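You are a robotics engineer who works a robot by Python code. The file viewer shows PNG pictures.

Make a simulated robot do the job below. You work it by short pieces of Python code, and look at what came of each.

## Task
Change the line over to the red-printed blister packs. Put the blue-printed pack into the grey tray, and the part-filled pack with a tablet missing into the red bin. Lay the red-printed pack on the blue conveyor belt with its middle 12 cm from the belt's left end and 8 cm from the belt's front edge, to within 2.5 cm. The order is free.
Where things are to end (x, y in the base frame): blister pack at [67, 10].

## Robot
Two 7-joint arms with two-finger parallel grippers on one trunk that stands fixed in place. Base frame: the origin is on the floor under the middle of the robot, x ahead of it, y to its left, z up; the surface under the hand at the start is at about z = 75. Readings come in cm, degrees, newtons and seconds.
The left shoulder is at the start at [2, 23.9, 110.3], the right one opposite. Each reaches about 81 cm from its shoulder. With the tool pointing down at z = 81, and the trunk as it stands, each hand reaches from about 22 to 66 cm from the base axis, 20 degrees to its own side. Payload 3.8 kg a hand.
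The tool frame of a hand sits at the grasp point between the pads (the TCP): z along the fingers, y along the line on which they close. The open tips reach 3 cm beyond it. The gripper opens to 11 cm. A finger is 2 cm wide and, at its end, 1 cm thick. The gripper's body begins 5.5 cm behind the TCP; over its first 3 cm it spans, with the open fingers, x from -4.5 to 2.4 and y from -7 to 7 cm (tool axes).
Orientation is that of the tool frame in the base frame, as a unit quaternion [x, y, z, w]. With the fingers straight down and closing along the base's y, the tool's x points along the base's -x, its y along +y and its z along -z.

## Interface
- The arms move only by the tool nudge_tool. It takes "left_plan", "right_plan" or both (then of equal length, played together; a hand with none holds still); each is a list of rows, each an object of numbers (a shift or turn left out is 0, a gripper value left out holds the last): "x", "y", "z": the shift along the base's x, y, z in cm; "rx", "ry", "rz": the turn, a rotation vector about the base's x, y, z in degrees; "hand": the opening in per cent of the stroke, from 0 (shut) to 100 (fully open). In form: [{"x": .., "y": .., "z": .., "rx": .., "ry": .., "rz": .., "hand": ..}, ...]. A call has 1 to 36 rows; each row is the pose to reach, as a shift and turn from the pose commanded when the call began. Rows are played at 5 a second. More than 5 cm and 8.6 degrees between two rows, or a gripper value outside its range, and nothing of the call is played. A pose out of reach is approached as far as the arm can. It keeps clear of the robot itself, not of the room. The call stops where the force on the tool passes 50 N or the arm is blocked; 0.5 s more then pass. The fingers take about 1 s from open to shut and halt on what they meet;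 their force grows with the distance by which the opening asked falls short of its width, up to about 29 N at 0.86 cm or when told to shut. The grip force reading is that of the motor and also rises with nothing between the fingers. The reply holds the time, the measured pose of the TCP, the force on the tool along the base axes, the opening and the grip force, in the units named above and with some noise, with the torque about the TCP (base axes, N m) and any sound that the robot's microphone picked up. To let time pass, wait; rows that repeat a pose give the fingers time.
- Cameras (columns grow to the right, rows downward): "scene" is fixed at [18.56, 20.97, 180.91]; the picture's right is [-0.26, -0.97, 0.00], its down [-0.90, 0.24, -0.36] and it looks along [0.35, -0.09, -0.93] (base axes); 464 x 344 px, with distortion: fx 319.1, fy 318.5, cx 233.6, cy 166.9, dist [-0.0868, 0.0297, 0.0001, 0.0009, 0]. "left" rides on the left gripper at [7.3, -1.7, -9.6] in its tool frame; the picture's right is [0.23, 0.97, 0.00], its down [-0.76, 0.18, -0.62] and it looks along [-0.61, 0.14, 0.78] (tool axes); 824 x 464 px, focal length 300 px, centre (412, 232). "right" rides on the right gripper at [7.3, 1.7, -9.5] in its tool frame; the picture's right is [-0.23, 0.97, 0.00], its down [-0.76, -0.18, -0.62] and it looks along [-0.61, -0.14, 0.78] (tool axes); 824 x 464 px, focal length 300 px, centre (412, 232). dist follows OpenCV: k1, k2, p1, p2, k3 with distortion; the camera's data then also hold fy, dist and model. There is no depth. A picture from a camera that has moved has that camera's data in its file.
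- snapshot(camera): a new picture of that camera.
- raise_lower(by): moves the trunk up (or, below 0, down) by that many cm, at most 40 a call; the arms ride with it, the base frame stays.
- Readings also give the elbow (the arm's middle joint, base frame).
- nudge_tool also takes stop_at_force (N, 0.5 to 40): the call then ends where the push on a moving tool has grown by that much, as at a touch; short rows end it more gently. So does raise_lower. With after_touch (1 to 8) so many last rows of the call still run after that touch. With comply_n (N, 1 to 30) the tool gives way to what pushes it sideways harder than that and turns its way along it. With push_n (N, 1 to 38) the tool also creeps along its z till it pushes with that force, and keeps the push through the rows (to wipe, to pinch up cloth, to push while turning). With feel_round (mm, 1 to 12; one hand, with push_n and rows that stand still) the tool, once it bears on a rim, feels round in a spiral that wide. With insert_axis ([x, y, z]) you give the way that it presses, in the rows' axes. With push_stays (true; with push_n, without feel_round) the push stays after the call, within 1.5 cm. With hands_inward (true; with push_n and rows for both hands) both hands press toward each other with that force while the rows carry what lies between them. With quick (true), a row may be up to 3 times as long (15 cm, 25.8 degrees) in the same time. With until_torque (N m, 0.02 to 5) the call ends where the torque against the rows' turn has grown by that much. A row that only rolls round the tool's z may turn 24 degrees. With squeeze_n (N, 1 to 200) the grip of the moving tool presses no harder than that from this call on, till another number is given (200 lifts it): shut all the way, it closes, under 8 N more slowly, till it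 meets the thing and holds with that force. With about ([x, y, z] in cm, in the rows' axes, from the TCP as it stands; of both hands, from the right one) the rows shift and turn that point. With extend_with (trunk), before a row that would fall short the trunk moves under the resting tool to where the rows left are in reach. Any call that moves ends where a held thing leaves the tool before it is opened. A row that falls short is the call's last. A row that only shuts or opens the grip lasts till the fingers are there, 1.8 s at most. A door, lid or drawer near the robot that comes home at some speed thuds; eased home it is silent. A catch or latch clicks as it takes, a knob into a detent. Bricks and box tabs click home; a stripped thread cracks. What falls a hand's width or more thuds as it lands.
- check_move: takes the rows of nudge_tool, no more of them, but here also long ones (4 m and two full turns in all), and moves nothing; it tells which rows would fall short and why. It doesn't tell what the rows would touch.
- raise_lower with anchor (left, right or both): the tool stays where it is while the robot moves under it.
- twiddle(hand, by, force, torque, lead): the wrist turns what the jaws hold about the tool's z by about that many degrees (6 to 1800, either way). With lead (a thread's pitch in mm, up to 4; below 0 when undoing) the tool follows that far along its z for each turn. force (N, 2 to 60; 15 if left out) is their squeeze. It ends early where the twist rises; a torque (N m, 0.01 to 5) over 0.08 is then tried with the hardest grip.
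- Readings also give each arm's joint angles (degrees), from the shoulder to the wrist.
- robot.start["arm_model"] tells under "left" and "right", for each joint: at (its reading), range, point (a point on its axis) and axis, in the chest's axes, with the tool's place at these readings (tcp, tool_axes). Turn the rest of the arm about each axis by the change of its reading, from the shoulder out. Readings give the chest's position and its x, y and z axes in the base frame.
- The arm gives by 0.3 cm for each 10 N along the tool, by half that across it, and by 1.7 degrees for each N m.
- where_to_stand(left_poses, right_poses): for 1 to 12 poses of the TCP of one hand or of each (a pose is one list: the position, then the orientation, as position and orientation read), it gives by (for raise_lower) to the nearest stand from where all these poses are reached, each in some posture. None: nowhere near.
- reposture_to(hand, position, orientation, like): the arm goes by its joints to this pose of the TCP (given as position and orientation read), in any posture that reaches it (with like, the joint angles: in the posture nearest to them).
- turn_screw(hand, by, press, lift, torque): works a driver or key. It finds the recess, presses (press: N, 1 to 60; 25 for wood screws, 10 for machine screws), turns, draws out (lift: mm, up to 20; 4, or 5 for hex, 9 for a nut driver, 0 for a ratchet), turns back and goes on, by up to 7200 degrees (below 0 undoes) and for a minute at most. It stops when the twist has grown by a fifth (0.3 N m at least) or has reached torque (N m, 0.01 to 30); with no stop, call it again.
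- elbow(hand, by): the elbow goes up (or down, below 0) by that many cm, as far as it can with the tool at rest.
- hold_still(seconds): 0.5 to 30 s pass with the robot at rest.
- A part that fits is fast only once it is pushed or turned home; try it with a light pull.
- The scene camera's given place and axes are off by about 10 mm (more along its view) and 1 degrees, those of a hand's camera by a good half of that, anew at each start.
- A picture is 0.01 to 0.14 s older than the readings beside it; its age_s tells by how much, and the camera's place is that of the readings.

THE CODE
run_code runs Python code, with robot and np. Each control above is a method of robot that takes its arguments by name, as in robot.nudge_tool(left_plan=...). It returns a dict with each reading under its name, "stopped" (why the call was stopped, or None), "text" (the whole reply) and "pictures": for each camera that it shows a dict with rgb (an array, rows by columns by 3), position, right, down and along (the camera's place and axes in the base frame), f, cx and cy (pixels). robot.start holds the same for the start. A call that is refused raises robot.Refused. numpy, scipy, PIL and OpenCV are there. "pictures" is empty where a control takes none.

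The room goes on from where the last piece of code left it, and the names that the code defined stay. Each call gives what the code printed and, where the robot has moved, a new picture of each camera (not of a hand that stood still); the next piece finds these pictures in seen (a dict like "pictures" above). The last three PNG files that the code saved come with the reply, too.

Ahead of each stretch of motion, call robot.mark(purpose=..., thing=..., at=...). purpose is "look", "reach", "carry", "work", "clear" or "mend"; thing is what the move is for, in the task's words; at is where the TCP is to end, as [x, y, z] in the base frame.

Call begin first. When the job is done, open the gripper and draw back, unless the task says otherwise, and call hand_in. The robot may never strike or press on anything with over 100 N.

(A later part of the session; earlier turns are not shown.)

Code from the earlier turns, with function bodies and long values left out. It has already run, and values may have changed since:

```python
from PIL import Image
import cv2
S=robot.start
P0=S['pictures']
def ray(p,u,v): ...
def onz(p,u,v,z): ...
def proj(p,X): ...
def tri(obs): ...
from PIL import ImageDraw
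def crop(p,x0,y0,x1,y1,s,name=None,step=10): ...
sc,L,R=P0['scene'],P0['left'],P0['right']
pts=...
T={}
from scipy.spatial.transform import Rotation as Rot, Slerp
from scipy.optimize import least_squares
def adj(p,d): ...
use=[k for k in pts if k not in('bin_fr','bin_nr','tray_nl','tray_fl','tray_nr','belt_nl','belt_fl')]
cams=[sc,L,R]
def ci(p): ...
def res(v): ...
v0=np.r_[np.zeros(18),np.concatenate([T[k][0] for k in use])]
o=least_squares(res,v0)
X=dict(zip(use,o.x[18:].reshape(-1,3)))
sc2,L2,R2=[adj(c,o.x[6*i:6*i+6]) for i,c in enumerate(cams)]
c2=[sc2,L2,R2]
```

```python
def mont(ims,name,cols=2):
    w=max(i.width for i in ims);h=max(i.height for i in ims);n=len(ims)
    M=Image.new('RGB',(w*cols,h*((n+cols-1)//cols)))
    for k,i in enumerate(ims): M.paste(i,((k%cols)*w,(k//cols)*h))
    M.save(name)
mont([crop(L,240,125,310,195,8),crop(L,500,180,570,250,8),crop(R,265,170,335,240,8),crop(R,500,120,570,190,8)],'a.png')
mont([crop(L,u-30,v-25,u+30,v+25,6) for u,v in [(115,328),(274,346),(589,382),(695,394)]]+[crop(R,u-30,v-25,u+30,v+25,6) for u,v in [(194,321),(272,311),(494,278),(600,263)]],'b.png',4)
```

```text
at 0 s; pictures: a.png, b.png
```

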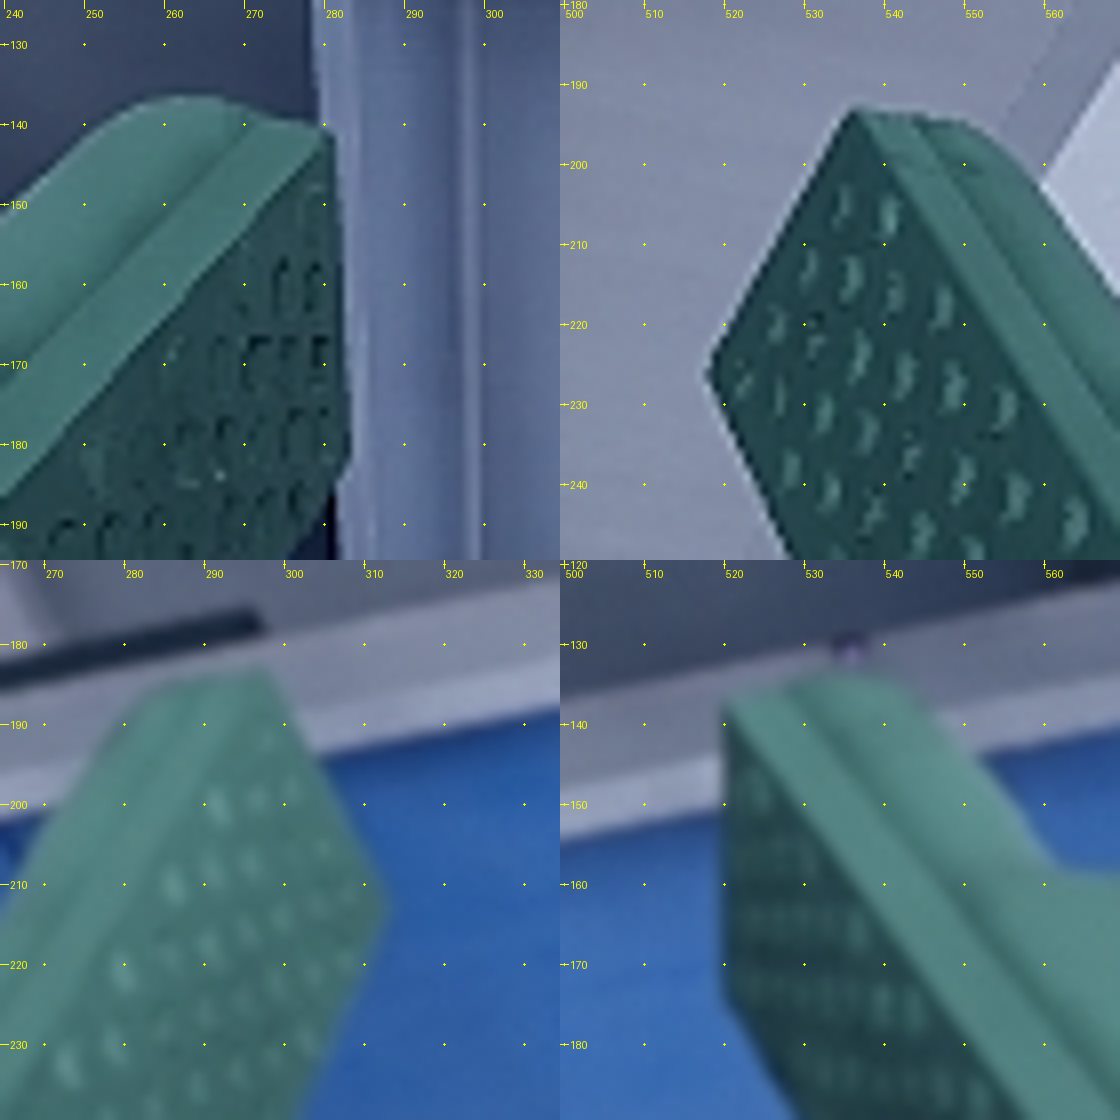

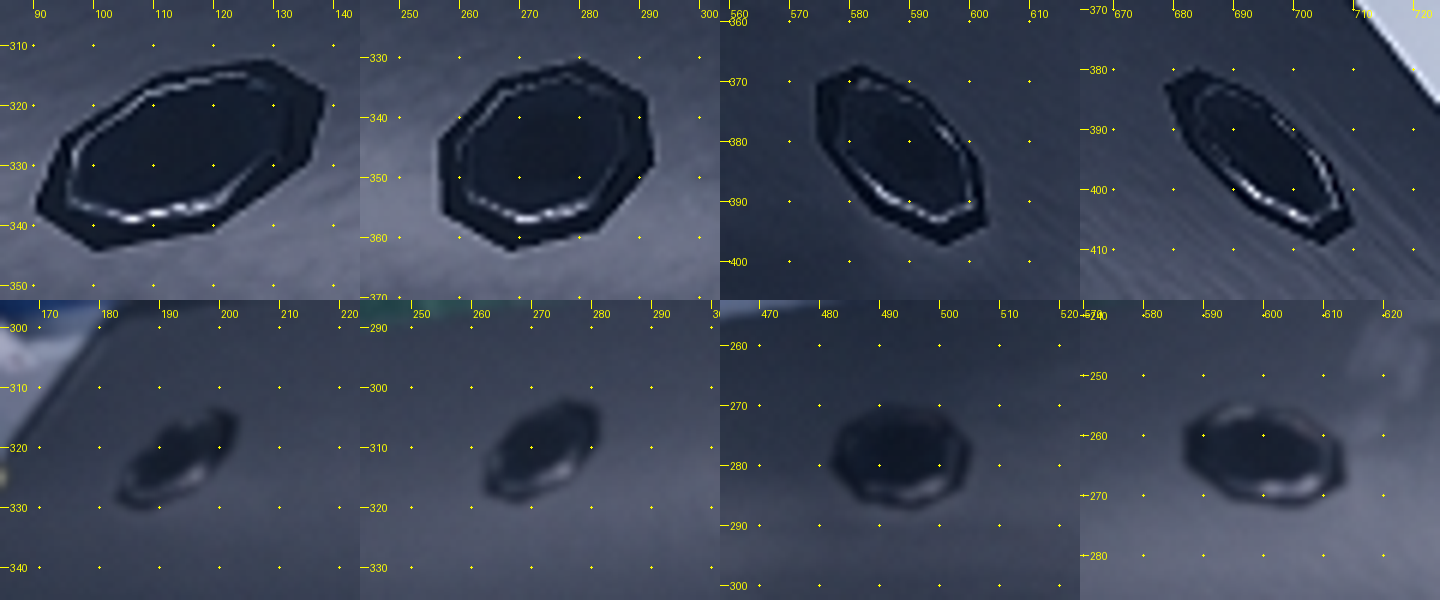

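```python
tipobs={1:[(1,-1,281.3,140.7),(-1,-1,283.5,182),(1,1,536.2,192.6),(-1,1,517.3,226.3)],
        2:[(1,-1,297.8,182.7),(-1,-1,313.5,213.3),(1,1,519.8,137.3),(-1,1,519.7,174)]}
scr={1:[(114.7,328.3),(274.5,346.4),(588.6,382.4),(694.3,394.5)],2:[(193,322),(271.8,310.7),(493.6,278.6),(600.2,263.3)]}
TP={1:(np.array(S['left_position']),Rot.from_quat(S['left_orientation']).as_matrix()),2:(np.array(S['right_position']),Rot.from_quat(S['right_orientation']).as_matrix())}
def res(v):
    cs=[adj(c,v[6*i:6*i+6]) for i,c in enumerate(cams)]
    hw,hy,tz,sx,sa,sb,sz=v[18:25]
    X=dict(zip(use,v[25:].reshape(-1,3)));r=[]
    r+=list(v[:6]/np.array([1,1,1.5,1,1,1]))+list(v[6:18]/np.tile([.7]*3+[.6]*3,2))
    r+=[(hw-1)/.1,(hy-5.5)/.03,(tz-3)/.1]
    for i in(1,2):
        t,Rt=TP[i]
        for a,b,u,w in tipobs[i]: r+=list((proj(cs[i],t+Rt@[a*hw,b*hy,tz])-[u,w])/0.8)
        for y,uv in zip((-sa,-sb,sb,sa),scr[i]): r+=list((proj(cs[i],t+Rt@[sx,y,sz])-uv)/0.8)
    for k in use:
        for p,u,w in pts[k]: r+=list((proj(cs[ci(p)],X[k])-[u,w])/0.6)
    for g in('blue','red','part','tab'):
        z=np.array([X[k][2] for k in use if k.startswith(g)]); r+=list((z-z.mean())/0.05)
    r.append((X['part_fl'][2]-75.1)/0.5)
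    return np.array(r)
v0=np.r_[np.zeros(18),[1,5.5,3,2.4,4.5,2.5,-6],np.concatenate([T[k][0] for k in use])]
o=least_squares(res,v0);print(o.cost,o.x[:18].reshape(3,6).round(2),o.x[18:25].round(2))
X=dict(zip(use,o.x[25:].reshape(-1,3)))
for k in X: print(k,X[k].round(2))
sc2,L2,R2=c2=[adj(c,o.x[6*i:6*i+6]) for i,c in enumerate(cams)]
for k in pts:
    if k not in use: print(k,tri([(c2[ci(p)],u,v) for p,u,v in pts[k]]))
t,Rt=TP[1]
LC={'position':Rt.T@(L2['position']-t),**{k:Rt.T@L2[k] for k in('right','down','along')}}
print(LC)
print('bin rim corner',tri([(sc2,152.5,234.5),(L2,472,25)]))
for z in(83,85,87): print(z,[onz(L2,u,v,z).round(1) for u,v in[(475,27),(606,62),(553,160),(443,135)]])
print('bin floor',[onz(L2,u,v,75.3).round(1) for u,v in[(537,136),(450,116),(439,112),(466,22)]])
print('post',[onz(L2,u,v,75).round(1) for u,v in[(608,62),(628,25),(622,20),(480,291),(476,303)]])
print('post scene',[onz(sc2,u,v,z).round(1) for u,v in[(0,229),(0,300)] for z in (100,110,120)])
```

```text
10.056246439536263 [[-0.    0.26 -1.15 -0.26  0.    0.05]
 [ 0.51  0.27 -1.12 -0.11 -0.02 -0.74]
 [ 0.18  0.19  1.06 -0.13 -0.35  0.59]] [ 0.96  5.5   3.    2.37  4.48  2.46 -6.31]
tab_farleft [50.11  6.23 75.47]
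tab_farright [5.078e+01 5.000e-02 7.547e+01]
tab_nearleft [47.42  5.91 75.47]
tab_nearright [48.11 -0.21 75.47]
part_fl [51.39  7.48 75.17]
part_fr [52.25 -0.94 75.15]
part_nl [46.01  6.95 75.18]
red_fr [50.87 18.49 75.83]
red_fl [50.88 26.93 75.85]
red_nl [45.62 26.96 75.84]
red_nr [45.56 18.47 75.84]
blue_nl [66.92  1.03 95.39]
blue_fl [71.38 -2.   95.38]
blue_nr [62.09 -6.   95.38]
blue_fr [66.51 -9.02 95.38]
led [75.19 18.88 95.19]
belt_nl (array([59.67, 21.93, 94.24]), [0.0, 0.0])
belt_fl (array([75.84, 21.63, 93.88]), [0.11, 0.11])
tray_nr (array([55.65, 18.6 , 80.9 ]), [0.09, 0.2, 0.11])
tray_nl (array([55.71, 48.24, 80.75]), [0.16, 0.2, 0.04])
tray_fl (array([79.12, 48.26, 81.15]), [0.17, 0.17])
bin_nr (array([40.62, 41.19, 76.31]), [0.04, 0.04])
bin_fr (array([67.8 , 48.07, 41.07]), [0.62, 0.62])
{'position': array([ 6.58110425, -1.41048944, -8.61190248]), 'right': array([2.16396120e-01, 9.76378987e-01, 9.23346880e-04]), 'down': array([-0.76379389,  0.16981665, -0.62270895]), 'along': array([-0.60819166,  0.13407913,  0.78243371])}
bin rim corner (array([40.51, 40.66, 81.38]), [0.13, 0.13])
83 [array([40.6, 40.6, 83. ]), array([40.5, 56.9, 83. ]), array([53.2, 57. , 83. ]), array([53.1, 40.6, 83. ])]
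85 [array([40.5, 40.3, 85. ]), array([40.4, 55.8, 85. ]), array([52.5, 55.9, 85. ]), array([52.4, 40.2, 85. ])]
87 [array([40.4, 39.9, 87. ]), array([40.3, 54.6, 87. ]), array([51.8, 54.7, 87. ]), array([51.7, 39.8, 87. ])]
bin floor [array([52.6, 56.9, 75.3]), array([52.6, 42.2, 75.3]), array([52.4, 40.3, 75.3]), array([40.6, 40.7, 75.3])]
post [array([40.7, 61.9, 75. ]), array([36.2, 61.8, 75. ]), array([35.9, 60.7, 75. ]), array([91.1, 61.6, 75. ]), array([95.6, 62.2, 75. ])]
post scene [array([ 47.5,  75.8, 100. ]), array([ 43.9,  69. , 110. ]), array([ 40.3,  62.1, 120. ]), array([ 29.9,  76.1, 100. ]), array([ 28.5,  69.2, 110. ]), array([ 27. ,  62.3, 120. ])]
at 0 s; pictures: none, as the robot has not moved
```

```python
R0=Rot.from_quat([0,1,0,0])
def ori(yaw,tilt): return Rot.from_euler('z',yaw,degrees=True)*Rot.from_euler('y',-tilt,degrees=True)*R0
def tcp_for(pt,yaw,tilt):
    # pt: where the lowest edge of the fingertips is to be
    return np.array(pt,float)-ori(yaw,tilt).apply([0.96 if tilt>0 else 0,0,3])
cmd={s:[np.array(S[s+'_position'],float),Rot.from_quat(S[s+'_orientation']),100.] for s in('left','right')}
def row(side,p,Rr,h=None):
    d=np.array(p)-cmd[side][0]; rv=(Rr*cmd[side][1].inv()).as_rotvec(degrees=True)
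    r=dict(x=d[0],y=d[1],z=d[2],rx=rv[0],ry=rv[1],rz=rv[2])
    if h is not None: r['hand']=h
    return {k:round(float(v),3) for k,v in r.items()}
for tilt in(24,28,32,36):
    p=tcp_for([66.73,-4,94.9],-34.6,tilt); q=ori(-34.6,tilt)
    print(tilt,p.round(1),robot.where_to_stand(left_poses=[list(p)+list(q.as_quat())])['text'])
    print(robot.check_move(left_plan=[row('left',p+[0,0,6],q),row('left',p,q)])['text'])
```

```text
24 [66.4 -3.8 98. ] by: None
left hand would fall short: row 1, 2 (row 1: joint 7 at its end (1 is at the shoulder); short by 5.0 cm and 5.0 degrees; no clear posture reaches the last pose from here; it does with the tool turned by [4.0, -28.0, 9.0] degrees about the base axes; with extend_with the robot looks for a place from which the rows are in reach)
28 [66.3 -3.7 98. ] by: None
left hand would fall short: row 1, 2 (row 1: joint 7 at its end (1 is at the shoulder); short by 2.5 cm and 2.0 degrees; another posture of the arm reaches the last pose; with extend_with the robot looks for a place from which the rows are in reach)
32 [66.1 -3.6 98. ] by: None
every row is in reach
36 [65.9 -3.4 97.9] by: 0.0
every row is in reach
at 0 s; pictures: scene
```

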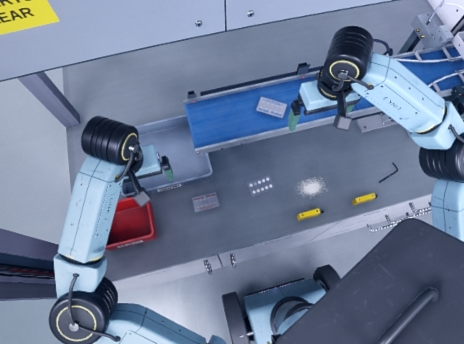

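```python
AM=S['arm_model']
def fk(side,q,chest=np.array([0.07,0.08,110.35])):
    m=AM[side];Rr=Rot.identity();t=np.zeros(3);ps=[]
    for i in range(7):
        p=np.array(m['point'][i]);a=np.array(m['axis'][i])
        ps.append(Rr.apply(p)+t+chest)
        Ri=Rot.from_rotvec(a/np.linalg.norm(a)*np.radians(q[i]-m['at'][i]))
        t=t+Rr.apply(p-Ri.apply(p));Rr=Rr*Ri
    return Rr.apply(m['tcp'])+t+chest,Rr*Rot.from_matrix(np.array(m['tool_axes']).T),np.array(ps)
def ik(side,p,Rr,q0,chest=np.array([0.07,0.08,110.35])):
    rg=np.array(AM[side]['range']);q0=np.clip(q0,rg[:,0]+.01,rg[:,1]-.01)
    def f(q):
        a,b,_=fk(side,q,chest);return np.r_[a-p,(b*Rr.inv()).as_rotvec(degrees=True)*.5,(q-q0)*.003]
    o=least_squares(f,q0,bounds=(rg[:,0],rg[:,1]));return o.x,np.linalg.norm(o.fun[:6])
q=np.array(AM['left']['at']);p0,r0=cmd['left'][:2]
way=[('blue hov',[66.7,-4,100],-34.6,34),('blue',[66.7,-4,94.9],-34.6,34),('up',[66.7,-4,100],-34.6,34),('over',[68,36,100],0,28),('tray',[68,36,76],0,25),('out',[64,34,90],0,15),('part',[48.9,3,75.1],6,0),('bin',[46.7,48.8,90],0,0),('bin',[46.7,48.8,77],0,0),('red',[48.2,22.7,75.2],0,22),('belt',[67,10,95],0,22)]
for n,pt,y,t in way:
    p1,r1=tcp_for(pt,y,t),ori(y,t)
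    for s in np.linspace(0,1,6)[1:]:
        q,e=ik('left',p0+(p1-p0)*s,Slerp([0,1],Rot.concatenate([r0,r1]))(s),q)
    ps=fk('left',q)[2];p0,r0=p1,r1
    a,b=ps[3],ps[5];c=np.array([48.2,0.5,119]);u=np.clip((c-a)@(b-a)/((b-a)@(b-a)),0,1)
    print(n,q.round(0),round(e,2),'elb',ps[3].round(0),'wr',ps[5].round(0),'d right finger',np.linalg.norm(a+u*(b-a)-c).round(1),robot.where_to_stand(left_poses=[list(p1)+list(r1.as_quat())])['text'])
```

```text
blue hov [  97.   -0.  -86.   44.  -93.   64. -170.] 0.0 elb [ 34.  21. 115.] wr [ 57.   3. 119.] d right finger 7.3 by: None
blue [  93.    1.  -89.   47.  -96.   60. -167.] 0.0 elb [ 34.  22. 112.] wr [ 57.   3. 114.] d right finger 9.3 by: None
up [  97.   -0.  -86.   44.  -93.   64. -170.] 0.0 elb [ 34.  21. 115.] wr [ 57.   3. 119.] d right finger 7.3 by: None
over [ 100.   36.  -90.   51.  -95.   72. -165.] 0.0 elb [ 29.  41. 115.] wr [ 59.  36. 120.] d right finger 36.7 by: 10.0
tray [  77.   30.  -92.   39.  -96.   51. -169.] 0.0 elb [ 31.  38. 104.] wr [60. 36. 96.] d right finger 41.1 by: -10.0
out [  92.   36.  -92.   53.  -93.   76. -162.] 0.0 elb [ 30.  40. 111.] wr [ 59.  34. 112.] d right finger 35.9 by: 0.0
part [  80.   12.  -99.   74.  -97.   77. -110.] 0.0 elb [ 34.  28. 104.] wr [49.  3. 97.] d right finger 21.8 by: -10.0
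bin [  95.   68.  -94.   81.  -88.   91. -167.] 0.0 elb [ 17.  53. 111.] wr [ 47.  49. 112.] d right finger 48.8 by: 0.0
bin [  81.   65.  -98.   77.  -90.   73. -168.] 0.0 elb [ 18.  52. 107.] wr [47. 49. 99.] d right finger 52.3 by: -10.0
red [  76.   49.  -98.  108. -126.   66. -112.] 0.0 elb [ 25.  46. 104.] wr [41. 23. 96.] d right finger 32.8 by: 0.0
belt [  94.    8.  -86.   45. -103.   78. -142.] 0.0 elb [ 34.  26. 113.] wr [ 60.  10. 116.] d right finger 14.6 by: None
at 0 s; pictures: scene
```

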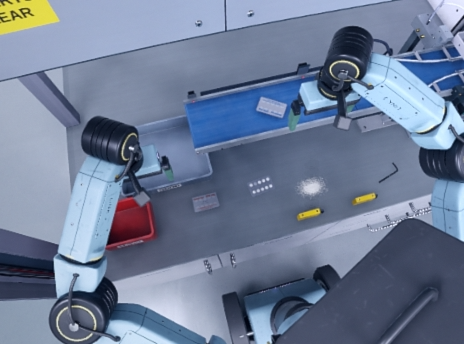

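```python
def pathrows(side,wps,step=3.5,astep=6.5,ease=True,rad=4.0):
    """wps: list of (pos,Rot,hand); rounded corners, eased ends"""
    Ps=[cmd[side][0]]+[np.array(w[0],float) for w in wps];Rs=[cmd[side][1]]+[w[1] for w in wps];Hs=[cmd[side][2]]+[w[2] for w in wps]
    d=[max(np.linalg.norm(Ps[i+1]-Ps[i])/step,np.degrees((Rs[i+1]*Rs[i].inv()).magnitude())/astep,1e-3) for i in range(len(wps))]
    c=np.r_[0,np.cumsum(d)];Lt=c[-1];sl=Slerp(c,Rot.concatenate(Rs));Ps=np.array(Ps)
    n=int(np.ceil(Lt))+(2 if ease else 0)
    w=np.ones(n)
    if ease and n>=4: w[0]=w[-1]=.35;w[1]=w[-2]=.75
    s=np.minimum(np.cumsum(w)/w.sum()*Lt,Lt);rows=[]
    for u in s:
        h=min(rad/step,u,Lt-u);us=np.clip(u+np.linspace(-h,h,9),0,Lt)
        p=np.array([np.interp(us,c,Ps[:,k]).mean() for k in range(3)])
        rows.append(row(side,p,sl(us).mean(),np.interp(u,c,Hs)))
    return rows
def W(pt,y,t,h): return (tcp_for(pt,y,t),ori(y,t),h)
for t in(33,35):
    way=[([66.7,-4,99],-34.6,t),([66.7,-4,94.9],-34.6,t),([66.7,-4,100],-34.6,t),([67,36,100],0,28),([68,36,76],0,25),([64,34,88],0,15),([47,25,86],3,0),([48.9,3,75.1],6,0),([46.7,48.8,90],0,0),([46.7,48.8,77],0,0),([46.7,48.8,90],0,0),([48.2,22.7,75.2],0,22),([46,18,100],0,22),([67,10,99],0,22),([67,10,95],0,22)]
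    print(robot.check_move(left_plan=[row('left',*W(a,b,c,100)) for a,b,c in way])['text'])
```

```text
every row is in reach
every row is in reach
at 0 s; pictures: scene
```

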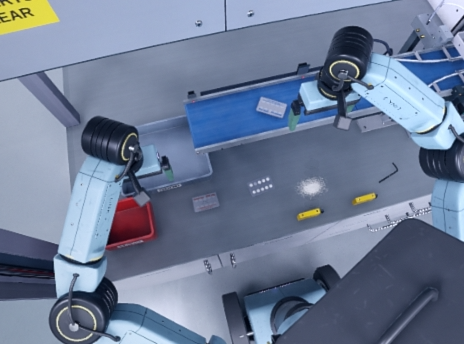

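```python
LOG=[]
def play(lrows=None,rrows=None,**kw):
    a={}
    if lrows: a['left_plan']=lrows
    if rrows: a['right_plan']=rrows
    r=robot.nudge_tool(**a,**kw)
    for s,rows in(('left',lrows),('right',rrows)):
        if not rows: continue
        e=rows[-1]
        if r['stopped']:
            cmd[s][0]=np.array(r[s+'_position'],float);cmd[s][1]=Rot.from_quat(r[s+'_orientation'])
        else:
            cmd[s][0]=cmd[s][0]+[e.get(k,0) for k in'xyz'];cmd[s][1]=Rot.from_rotvec([e.get(k,0) for k in('rx','ry','rz')],degrees=True)*cmd[s][1]
        if 'hand' in e: cmd[s][2]=e['hand']
    LOG.append(r)
    Rm=Rot.from_quat(r['left_orientation'])
    print('stop:',r['stopped'],'| pos',r['left_position'],'cmd',cmd['left'][0].round(2),'rot err',(Rm*cmd['left'][1].inv()).as_rotvec(degrees=True).round(2),'F',r['left_force'],'M',r['left_moment'],'gap',r['left_finger_gap'],'grip',r['left_grasp_force'],'q',r['left_joint angles'],'elb',r['left_elbow'],'chest',r['chest position'])
    for l in r['text'].split('\n'):
        if not l.startswith(('left_','right_','chest','trunk','time')): print('  >',l)
    return r
def lcam(p):
    # calibrated camera from the given one (same correction in the camera's own axes)
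    B0=np.array([L[k] for k in('right','down','along')]).T;B=np.array([p[k] for k in('right','down','along')]).T
    M=B@np.linalg.inv(B0);q=dict(p)
    q['position']=p['position']+M@(L2['position']-L['position'])
    for k in('right','down','along'): q[k]=M@L2[k]
    return q
w=W([66.5,-3.85,99],-34.6,33,100)
lr=pathrows('left',[W([62,8,103],-25,27,100),w])
rr=pathrows('right',[(cmd['right'][0]+[-2,-11,0],cmd['right'][1],100)],step=2.5)
rr=rr+[rr[-1]]*(len(lr)-len(rr))
print(len(lr),robot.check_move(left_plan=lr,right_plan=rr)['text'])
```

```text
15 every row is in reach
at 0 s; pictures: scene
```

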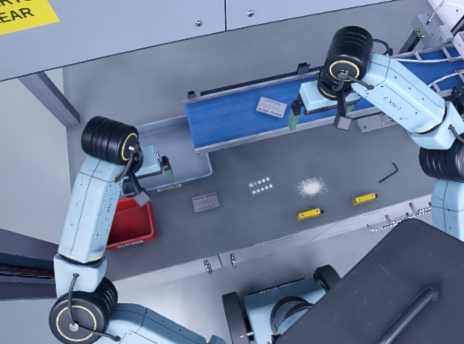

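```python
robot.mark(purpose='reach',thing='blue-printed pack',at=[float(x) for x in tcp_for([66.5,-3.85,94.9],-34.6,33).round(1)])
r=play(lr,rr)
```

```text
stop: None | pos [65.57, -3.12, 102.29] cmd [ 65.82  -3.38 102.04] rot err [0.35 0.08 0.37] F [0.2, -0.3, -0.2] M [-0.03, -0.01, -0.02] gap 10.98 grip 0.1 q [97.9, 0.8, -89.7, 45.4, -91.3, 63.8, -168.3] elb [33.91, 21.37, 115.01] chest [-0.01, 0.04, 110.38]
  > left joints allow a turn about the tool's z of: [0.0, -340.0]
  > right joints allow a turn about the tool's z of: [320.0, -40.0]
at 4 s; pictures: scene, right, left
```

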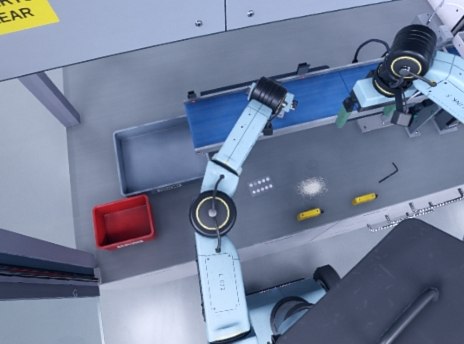

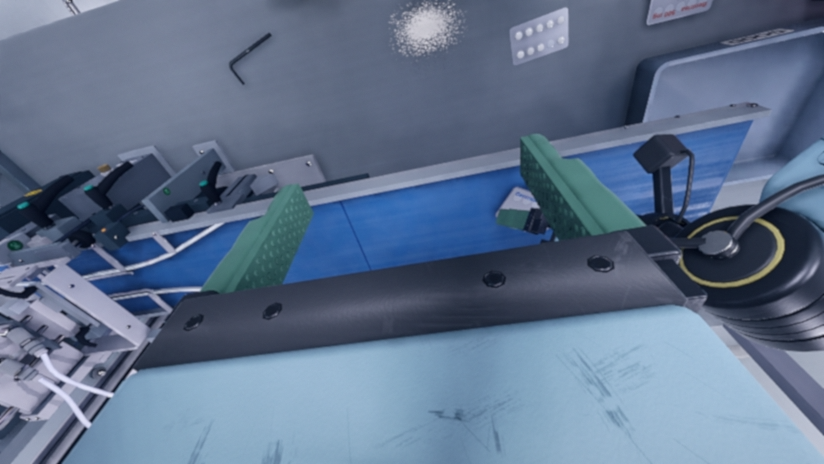

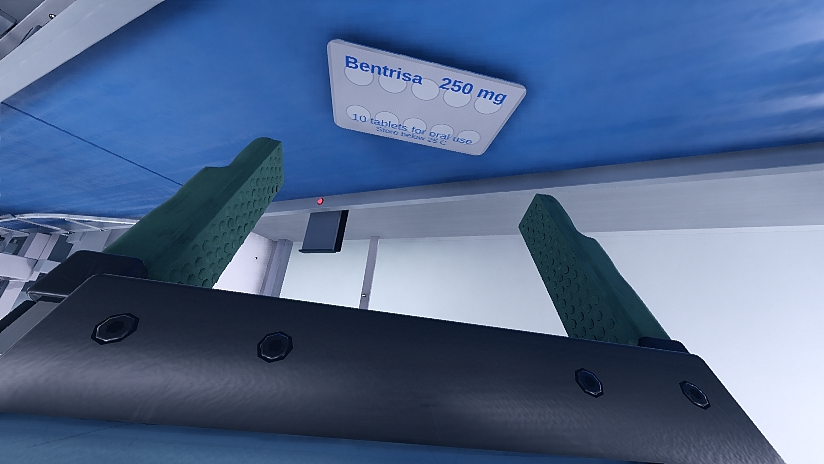

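```python
s1=robot.snapshot(camera='left');print(s1['text'])
L1=lcam(s1['pictures']['left']);SC1=seen['scene'];R1=seen['right']
crop(L1,310,25,540,170,6,'a.png')
crop(SC1,80,100,240,270,6,'b.png')
```

```text
taken
at 4 s; pictures: a.png, b.png
```

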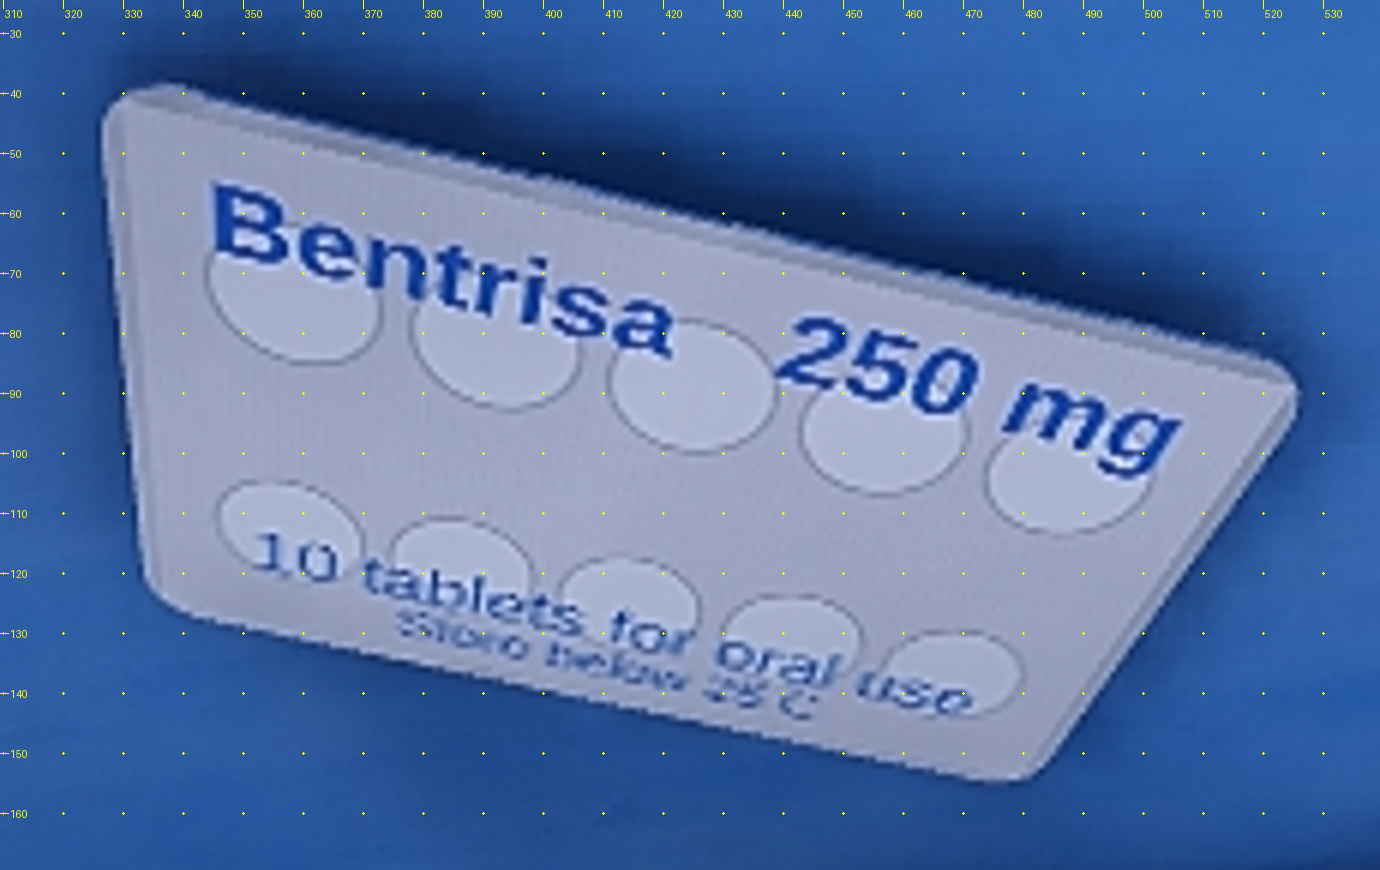

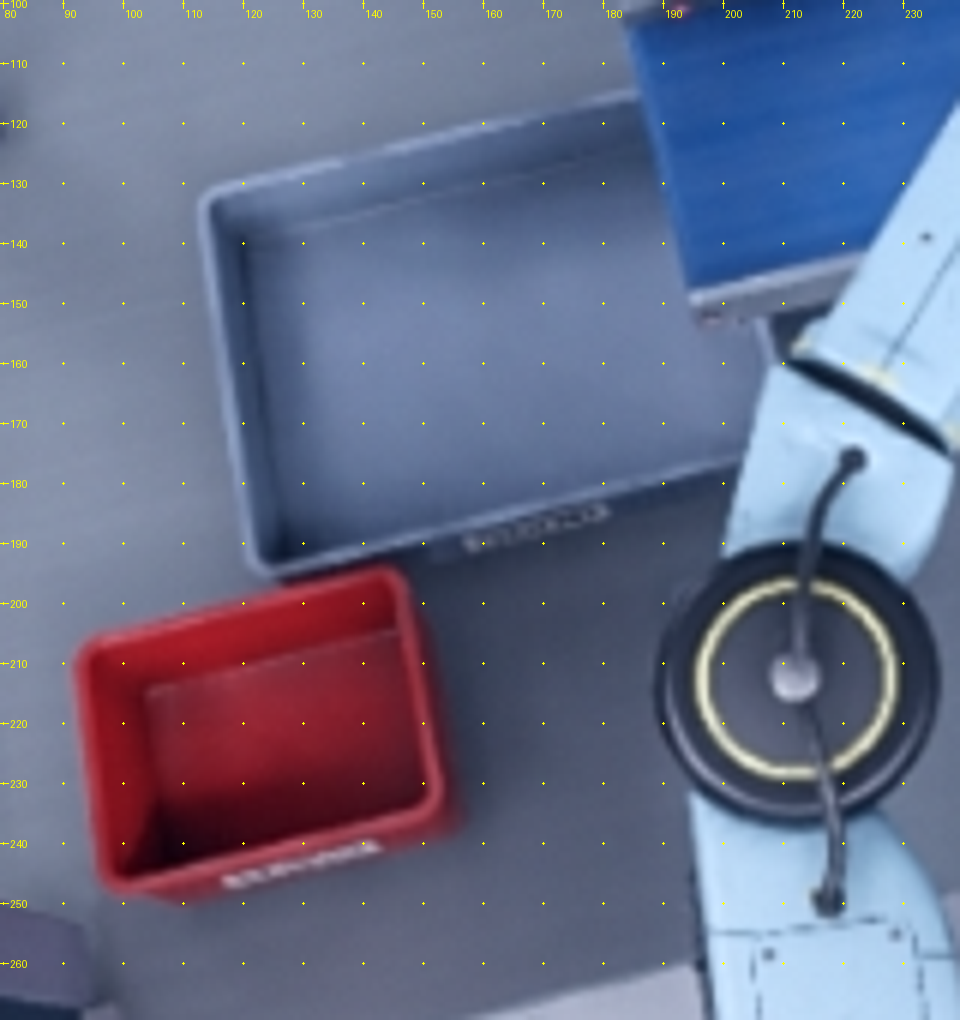

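```python
near={'blue_nr':(325.3,35.5),'blue_nl':(529,86),'blue_fl':(480.5,156.3),'blue_fr':(333.7,126)}
for k,uv in near.items():
    print(k,tri([(c2[ci(p)],u,v) for p,u,v in pts[k] if p is not sc]+[(L1,*uv)]),X[k].round(2))
def rect(cam,uv,z):
    a,b,c,d=[onz(cam,*w,z) for w in uv] # nr nl fl fr
    ax=(b-a)+(c-d)
    print('z',z,'c',((a+b+c+d)/4).round(2),'len',np.linalg.norm(b-a).round(2),np.linalg.norm(c-d).round(2),'wid',np.linalg.norm(d-a).round(2),np.linalg.norm(c-b).round(2),'yaw',round(np.degrees(np.arctan2(ax[1],ax[0]))-90,1))
for z in(95,95.4,95.8): rect(L1,list(near.values()),z)
for a,b in[((152,234.5),(472,27)),((97.5,246.5),(606,60)),((93,207.5),(554,158.5)),((145.5,195),(444,137))]:
    print(tri([(sc2,*a),(L2,*b)]))
```

```text
blue_nr (array([62.15, -5.99, 95.32]), [0.05, 0.05]) [62.09 -6.   95.38]
blue_nl (array([66.94,  1.01, 95.37]), [0.03, 0.04, 0.05]) [66.92  1.03 95.39]
blue_fl (array([71.39, -2.  , 95.39]), [0.04, 0.03, 0.01]) [71.38 -2.   95.38]
blue_fr (array([66.53, -8.99, 95.43]), [0.06, 0.06]) [66.51 -9.02 95.38]
z 95 c [67.17 -4.22 95.  ] len 8.69 8.83 wid 5.66 5.61 yaw -34.0
z 95.4 c [66.77 -4.01 95.4 ] len 8.37 8.5 wid 5.45 5.4 yaw -34.0
z 95.8 c [66.37 -3.79 95.8 ] len 8.05 8.18 wid 5.24 5.2 yaw -34.0
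(array([40.71, 40.89, 80.68]), [0.18, 0.18])
(array([40.52, 57.26, 82.7 ]), [0.33, 0.33])
(array([53.49, 57.8 , 81.83]), [0.14, 0.14])
(array([63.77, 46.37, 53.07]), [0.08, 0.08])
at 4 s; pictures: none, as the robot has not moved
```

```python
def tips(r):
    Rm=Rot.from_quat(r['left_orientation']);g=r['left_finger_gap']/2
    return [(np.array(r['left_position'])+Rm.apply([.96,y,3])).round(2) for y in(-g,g)]
rows=[row('left',*W([66.65,-3.95,z],-34.4,33,96)) for z in(98.2,97,96,95.5,95.2,95.0,94.85,94.75)]
r=play(rows,stop_at_force=2.5);print(tips(r))
```

```text
stop: stopped in row 7 (left hand): the force on the tool changed by as much as was asked; the commanded pose now lies on the row's line, as far along as the tool got | pos [65.76, -3.32, 98.54] cmd [65.76 -3.32 98.54] rot err [0. 0. 0.] F [0.1, 0.5, 0.7] M [0.04, -0.01, 0.02] gap 10.61 grip 0.1 q [94.6, 0.8, -91.0, 45.7, -92.8, 60.3, -167.6] elb [34.56, 21.21, 112.87] chest [-0.02, 0.04, 110.38]
  > left joints allow a turn about the tool's z of: [0.0, -340.0]
  > stopped in row 7 (left hand): the force on the tool changed by as much as was asked; the commanded pose now lies on the row's line, as far along as the tool got
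[array([63.45, -8.16, 95.49]), array([69.43,  0.6 , 95.51])]
at 6 s; pictures: scene, left
```

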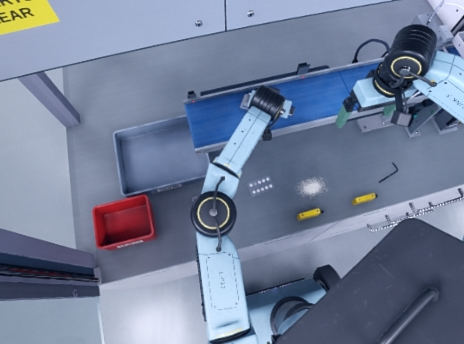

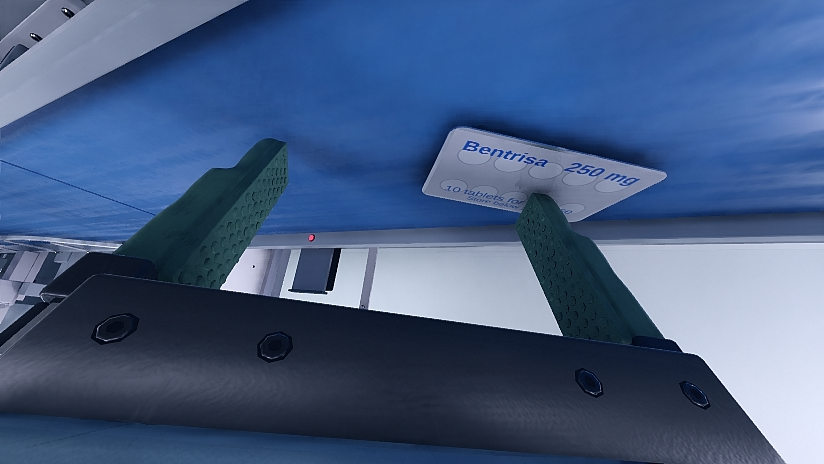

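```python
L3=lcam(seen['left']);SC3=seen['scene']
def rcam(p):
    B0=np.array([R[k] for k in('right','down','along')]).T;B=np.array([p[k] for k in('right','down','along')]).T
    M=B@np.linalg.inv(B0);q=dict(p)
    q['position']=p['position']+M@(R2['position']-R['position'])
    for k in('right','down','along'): q[k]=M@R2[k]
    return q
print('seam t0',onz(R2,305,265,94.8).round(2))
print('seam t4 R',onz(rcam(R1),355,235,94.8).round(2),'L',onz(L1,90,143,94.8).round(2),onz(L1,180,184,94.8).round(2))
print('seam t6',onz(L3,2,161,94.8).round(2),onz(L3,153,213.5,94.8).round(2))
rect(L3,[(455,124),(671,173),(572,226),(420,193)],95.37)
a=robot.snapshot(camera='right');b=robot.snapshot(camera='left');c=robot.snapshot(camera='scene')
print({k:v for k,v in b.items() if k!='pictures'})
Image.fromarray(a['pictures']['right']['rgb']).save('a.png');Image.fromarray(b['pictures']['left']['rgb']).save('b.png')
mont([crop(sc,170,20,464,160,4,None,20),crop(c['pictures']['scene'],170,20,464,160,4,None,20)],'c.png',1)
```

```text
seam t0 [ 72.41 -29.77  94.8 ]
seam t4 R [ 66.17 -30.06  94.8 ] L [ 63.57 -29.88  94.8 ] [ 70.05 -29.92  94.8 ]
seam t6 [ 60.73 -29.17  94.8 ] [ 68.86 -29.1   94.8 ]
z 95.37 c [68.85  0.37 95.37] len 8.1 8.54 wid 5.27 5.75 yaw -36.0
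{'stopped': None, 'text': 'taken', 'taken': ''}
at 6 s; pictures: a.png, b.png, c.png
```

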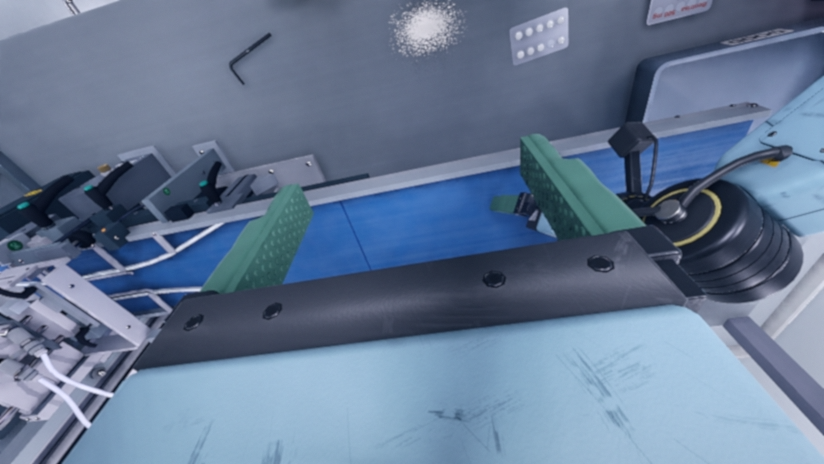

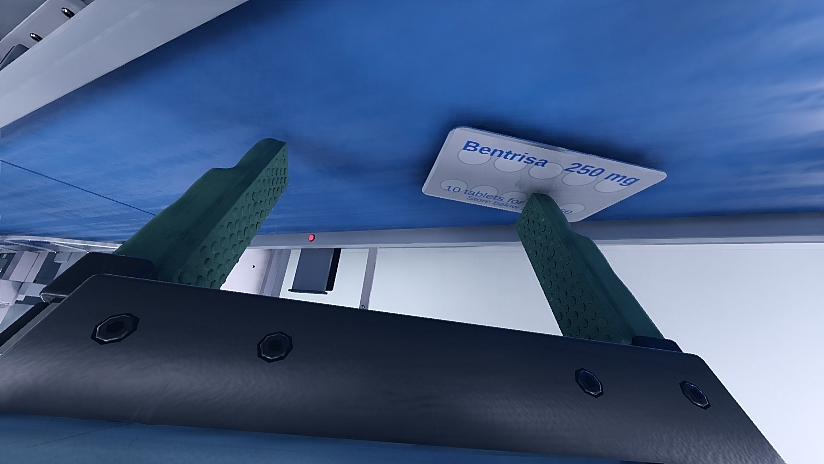

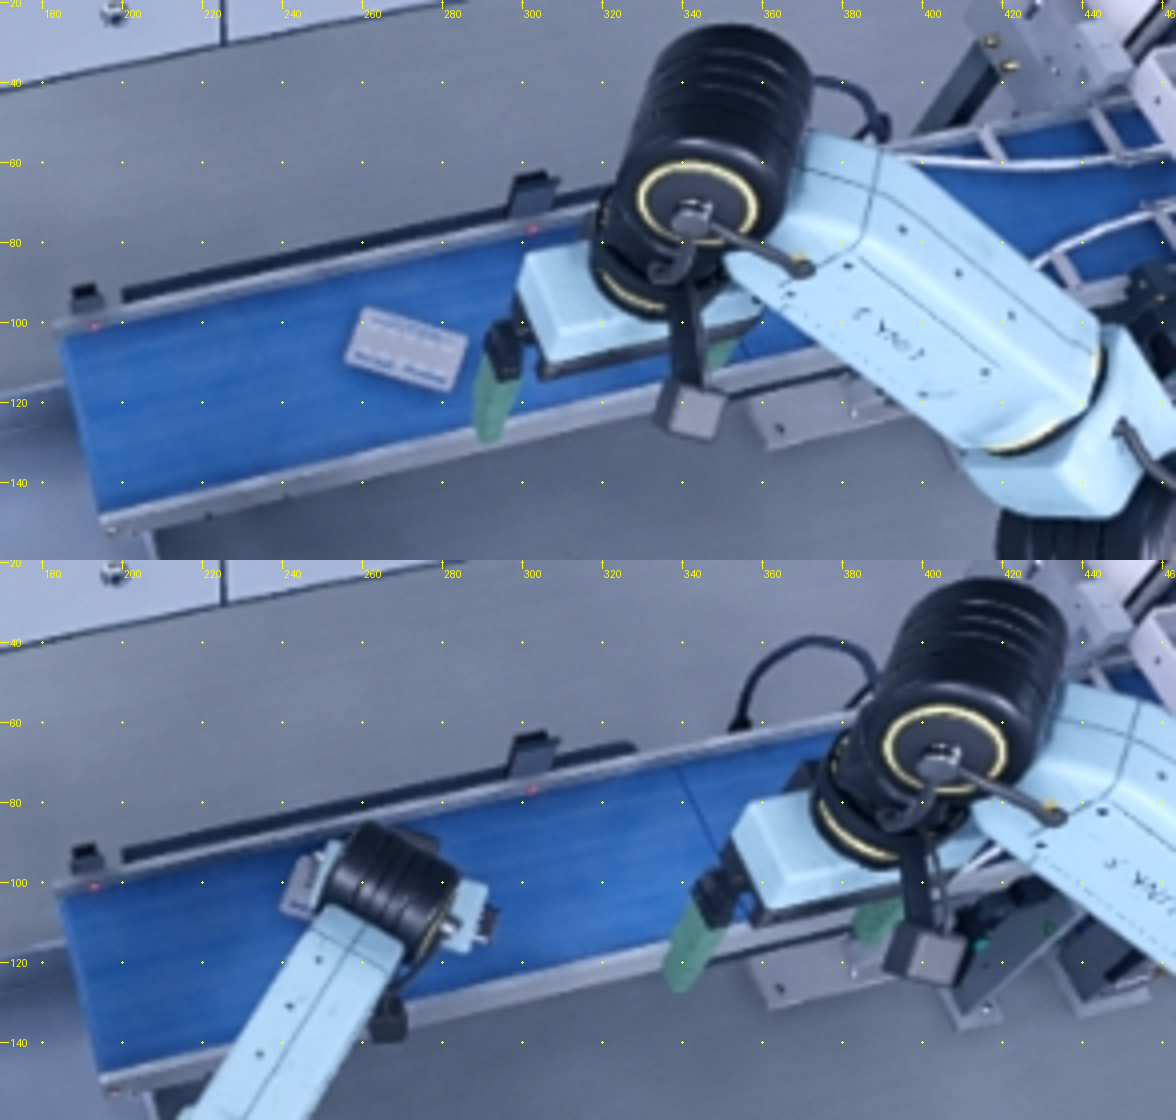

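```python
crop(L3,410,110,680,240,5,'a.png')
```

```text
at 6 s; pictures: a.png
```

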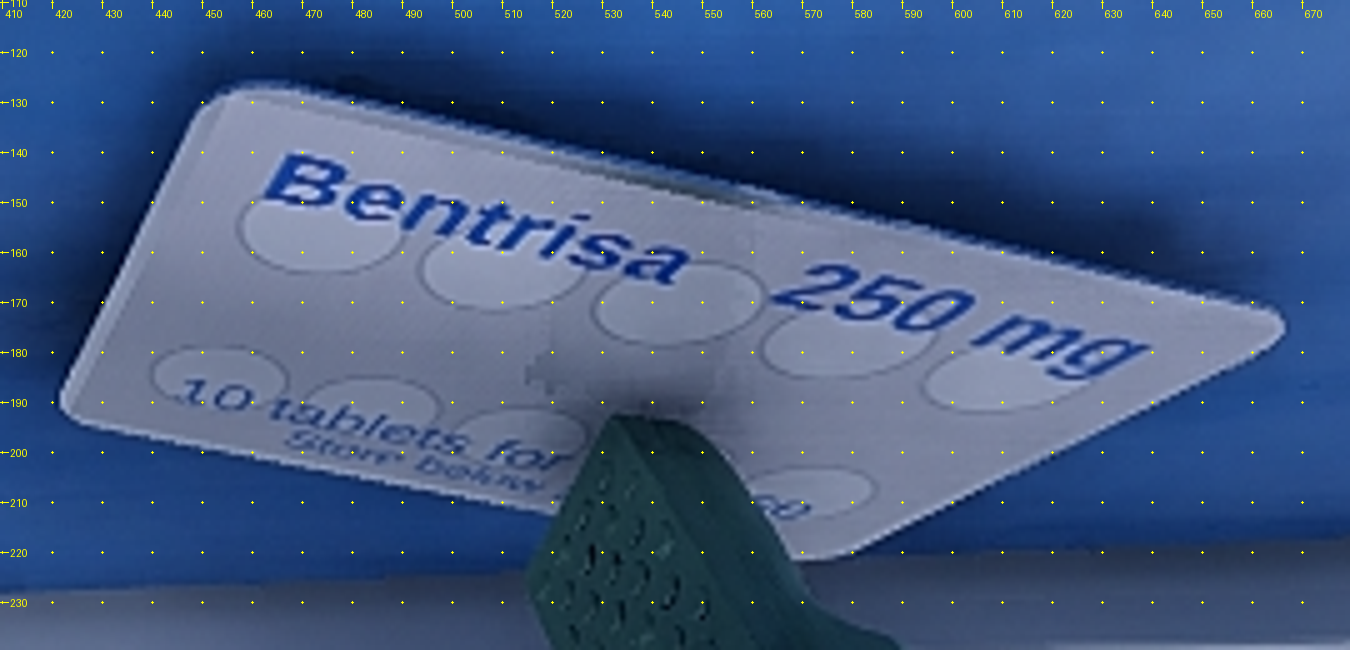

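```python
for z in(95.2,95.37): rect(L3,[(453.5,123.3),(673,174),(576,222.5),(419,193.5)],z)
rows=[row('left',*W(p,-34.6,33,100)) for p in([66.45,-3.8,96.5],[66.7,-3.2,97.4],[67.7,-1.4,97.6],[68.6,0.1,97.2],[68.75,0.45,96.6])]
ck=robot.check_move(left_plan=rows)['text'];print(ck)
if 'every row' in ck:
    robot.mark(purpose='mend',thing='blue-printed pack',at=[float(x) for x in tcp_for([68.75,0.45,94.9],-34.6,33).round(1)])
    r=play(rows);print(tips(r))
```

```text
z 95.2 c [69.06  0.39 95.2 ] len 8.49 8.64 wid 5.5 5.35 yaw -34.2
z 95.37 c [68.75  0.41 95.37] len 8.28 8.42 wid 5.36 5.21 yaw -34.2
left hand would fall short: row 3, 4, 5 (row 3: joint 7 at its end (1 is at the shoulder); short by 0.4 cm and 0.0 degrees; another posture of the arm reaches the last pose; with extend_with the robot looks for a place from which the rows are in reach)
at 6 s; pictures: scene
```

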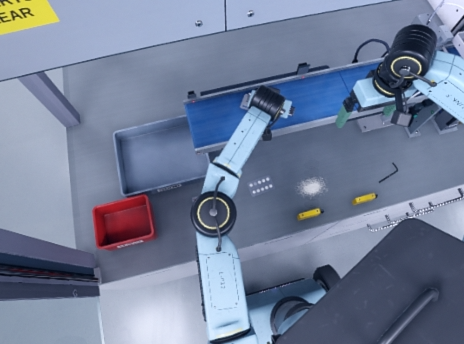

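```python
qn=np.array(LOG[-1]['left_joint angles'])
def ik3(p,Rr,q0,q3):
    def f(q):
        a,b,_=fk('left',q);return np.r_[a-p,(b*Rr.inv()).as_rotvec(degrees=True)*.5,(q[2]-q3)]
    o=least_squares(f,q0);return o.x.round(0),round(np.linalg.norm(o.fun),2),fk('left',o.x)[2][3].round(1)
for t in(33,38):
  for q3 in(-70,-80,-90,-100,-110): print(t,q3,ik3(*W([68.75,.45,96],-34.3,t,0)[:2],qn,q3))
for y,t in[(-34.3,36),(-34.3,39),(-32,33),(-31,34),(-29,33)]:
    rows=[row('left',*W([66.45,-3.8,96.5],-34.4,33,100))]+[row('left',*W(p,y,t,100)) for p in([66.7,-3.2,97.4],[67.7,-1.4,97.6],[68.6,0.1,97.2],[68.75,0.45,96.6],[68.75,0.45,94.8])]
    print(y,t,robot.check_move(left_plan=rows)['text'])
```

```text
33 -70 (array([  88.,    2.,  -70.,   41., -108.,   68., -177.]), np.float64(0.0), array([ 34.4,  22.2, 110.1]))
33 -80 (array([  91.,    3.,  -80.,   41.,  -99.,   64., -176.]), np.float64(0.0), array([ 34.4,  22.6, 111.5]))
33 -90 (array([  95.,    3.,  -90.,   41.,  -89.,   61., -176.]), np.float64(0.0), array([ 34.3,  22.7, 112.9]))
33 -100 (array([  98.,    3., -100.,   41.,  -80.,   57., -176.]), np.float64(0.0), array([ 34.2,  22.6, 114.4]))
33 -110 (array([ 102.,    2., -110.,   41.,  -69.,   53., -177.]), np.float64(0.0), array([ 33.9,  22.2, 115.8]))
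38 -70 (array([  85.,    7.,  -70.,   51., -111.,   64., -172.]), np.float64(0.0), array([ 34.4,  25. , 108.6]))
38 -80 (array([  89.,    8.,  -80.,   51., -103.,   60., -171.]), np.float64(0.0), array([ 34.4,  25.5, 110.5]))
38 -90 (array([  94.,    8.,  -90.,   51.,  -94.,   55., -170.]), np.float64(0.0), array([ 34.3,  25.6, 112.4]))
38 -100 (array([  98.,    8., -100.,   51.,  -85.,   51., -170.]), np.float64(0.0), array([ 34.2,  25.5, 114.3]))
38 -110 (array([ 102.,    7., -110.,   51.,  -74.,   46., -171.]), np.float64(0.0), array([ 33.9,  25. , 116.1]))
-34.3 36 every row is in reach
-34.3 39 every row is in reach
-32 33 every row is in reach
-31 34 every row is in reach
-29 33 every row is in reach
at 6 s; pictures: scene
```

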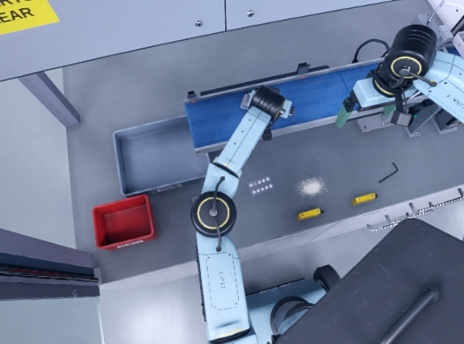

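```python
rows=[row('left',*W(p,y,t,100)) for p,y,t in(([66.45,-3.8,96.5],-34.2,33),([66.7,-3.2,97.4],-33.5,33.7),([67.7,-1.4,97.6],-32.5,34.5),([68.6,0.1,97.1],-32,35),([68.8,0.45,96.3],-32,35))]
robot.mark(purpose='mend',thing='blue-printed pack',at=[float(x) for x in tcp_for([68.75,0.45,94.9],-32,35).round(1)])
r=play(rows);print(tips(r))
L4=lcam(robot.snapshot(camera='left')['pictures']['left']);crop(L4,260,70,560,240,4,'a.png')
```

```text
stop: None | pos [68.17, 0.96, 99.27] cmd [68.01  0.94 99.31] rot err [-0.17  0.06  0.17] F [-0.6, 0.4, 0.0] M [-0.02, 0.0, 0.0] gap 11.0 grip 0.1 q [94.4, 4.7, -90.0, 44.7, -92.5, 58.7, -170.5] elb [34.44, 23.51, 113.03] chest [-0.0, 0.04, 110.38]
  > left joints allow a turn about the tool's z of: [0.0, -340.0]
[array([66.06, -4.21, 96.28]), array([71.86,  5.13, 96.24])]
at 7 s; pictures: scene, left, a.png
```

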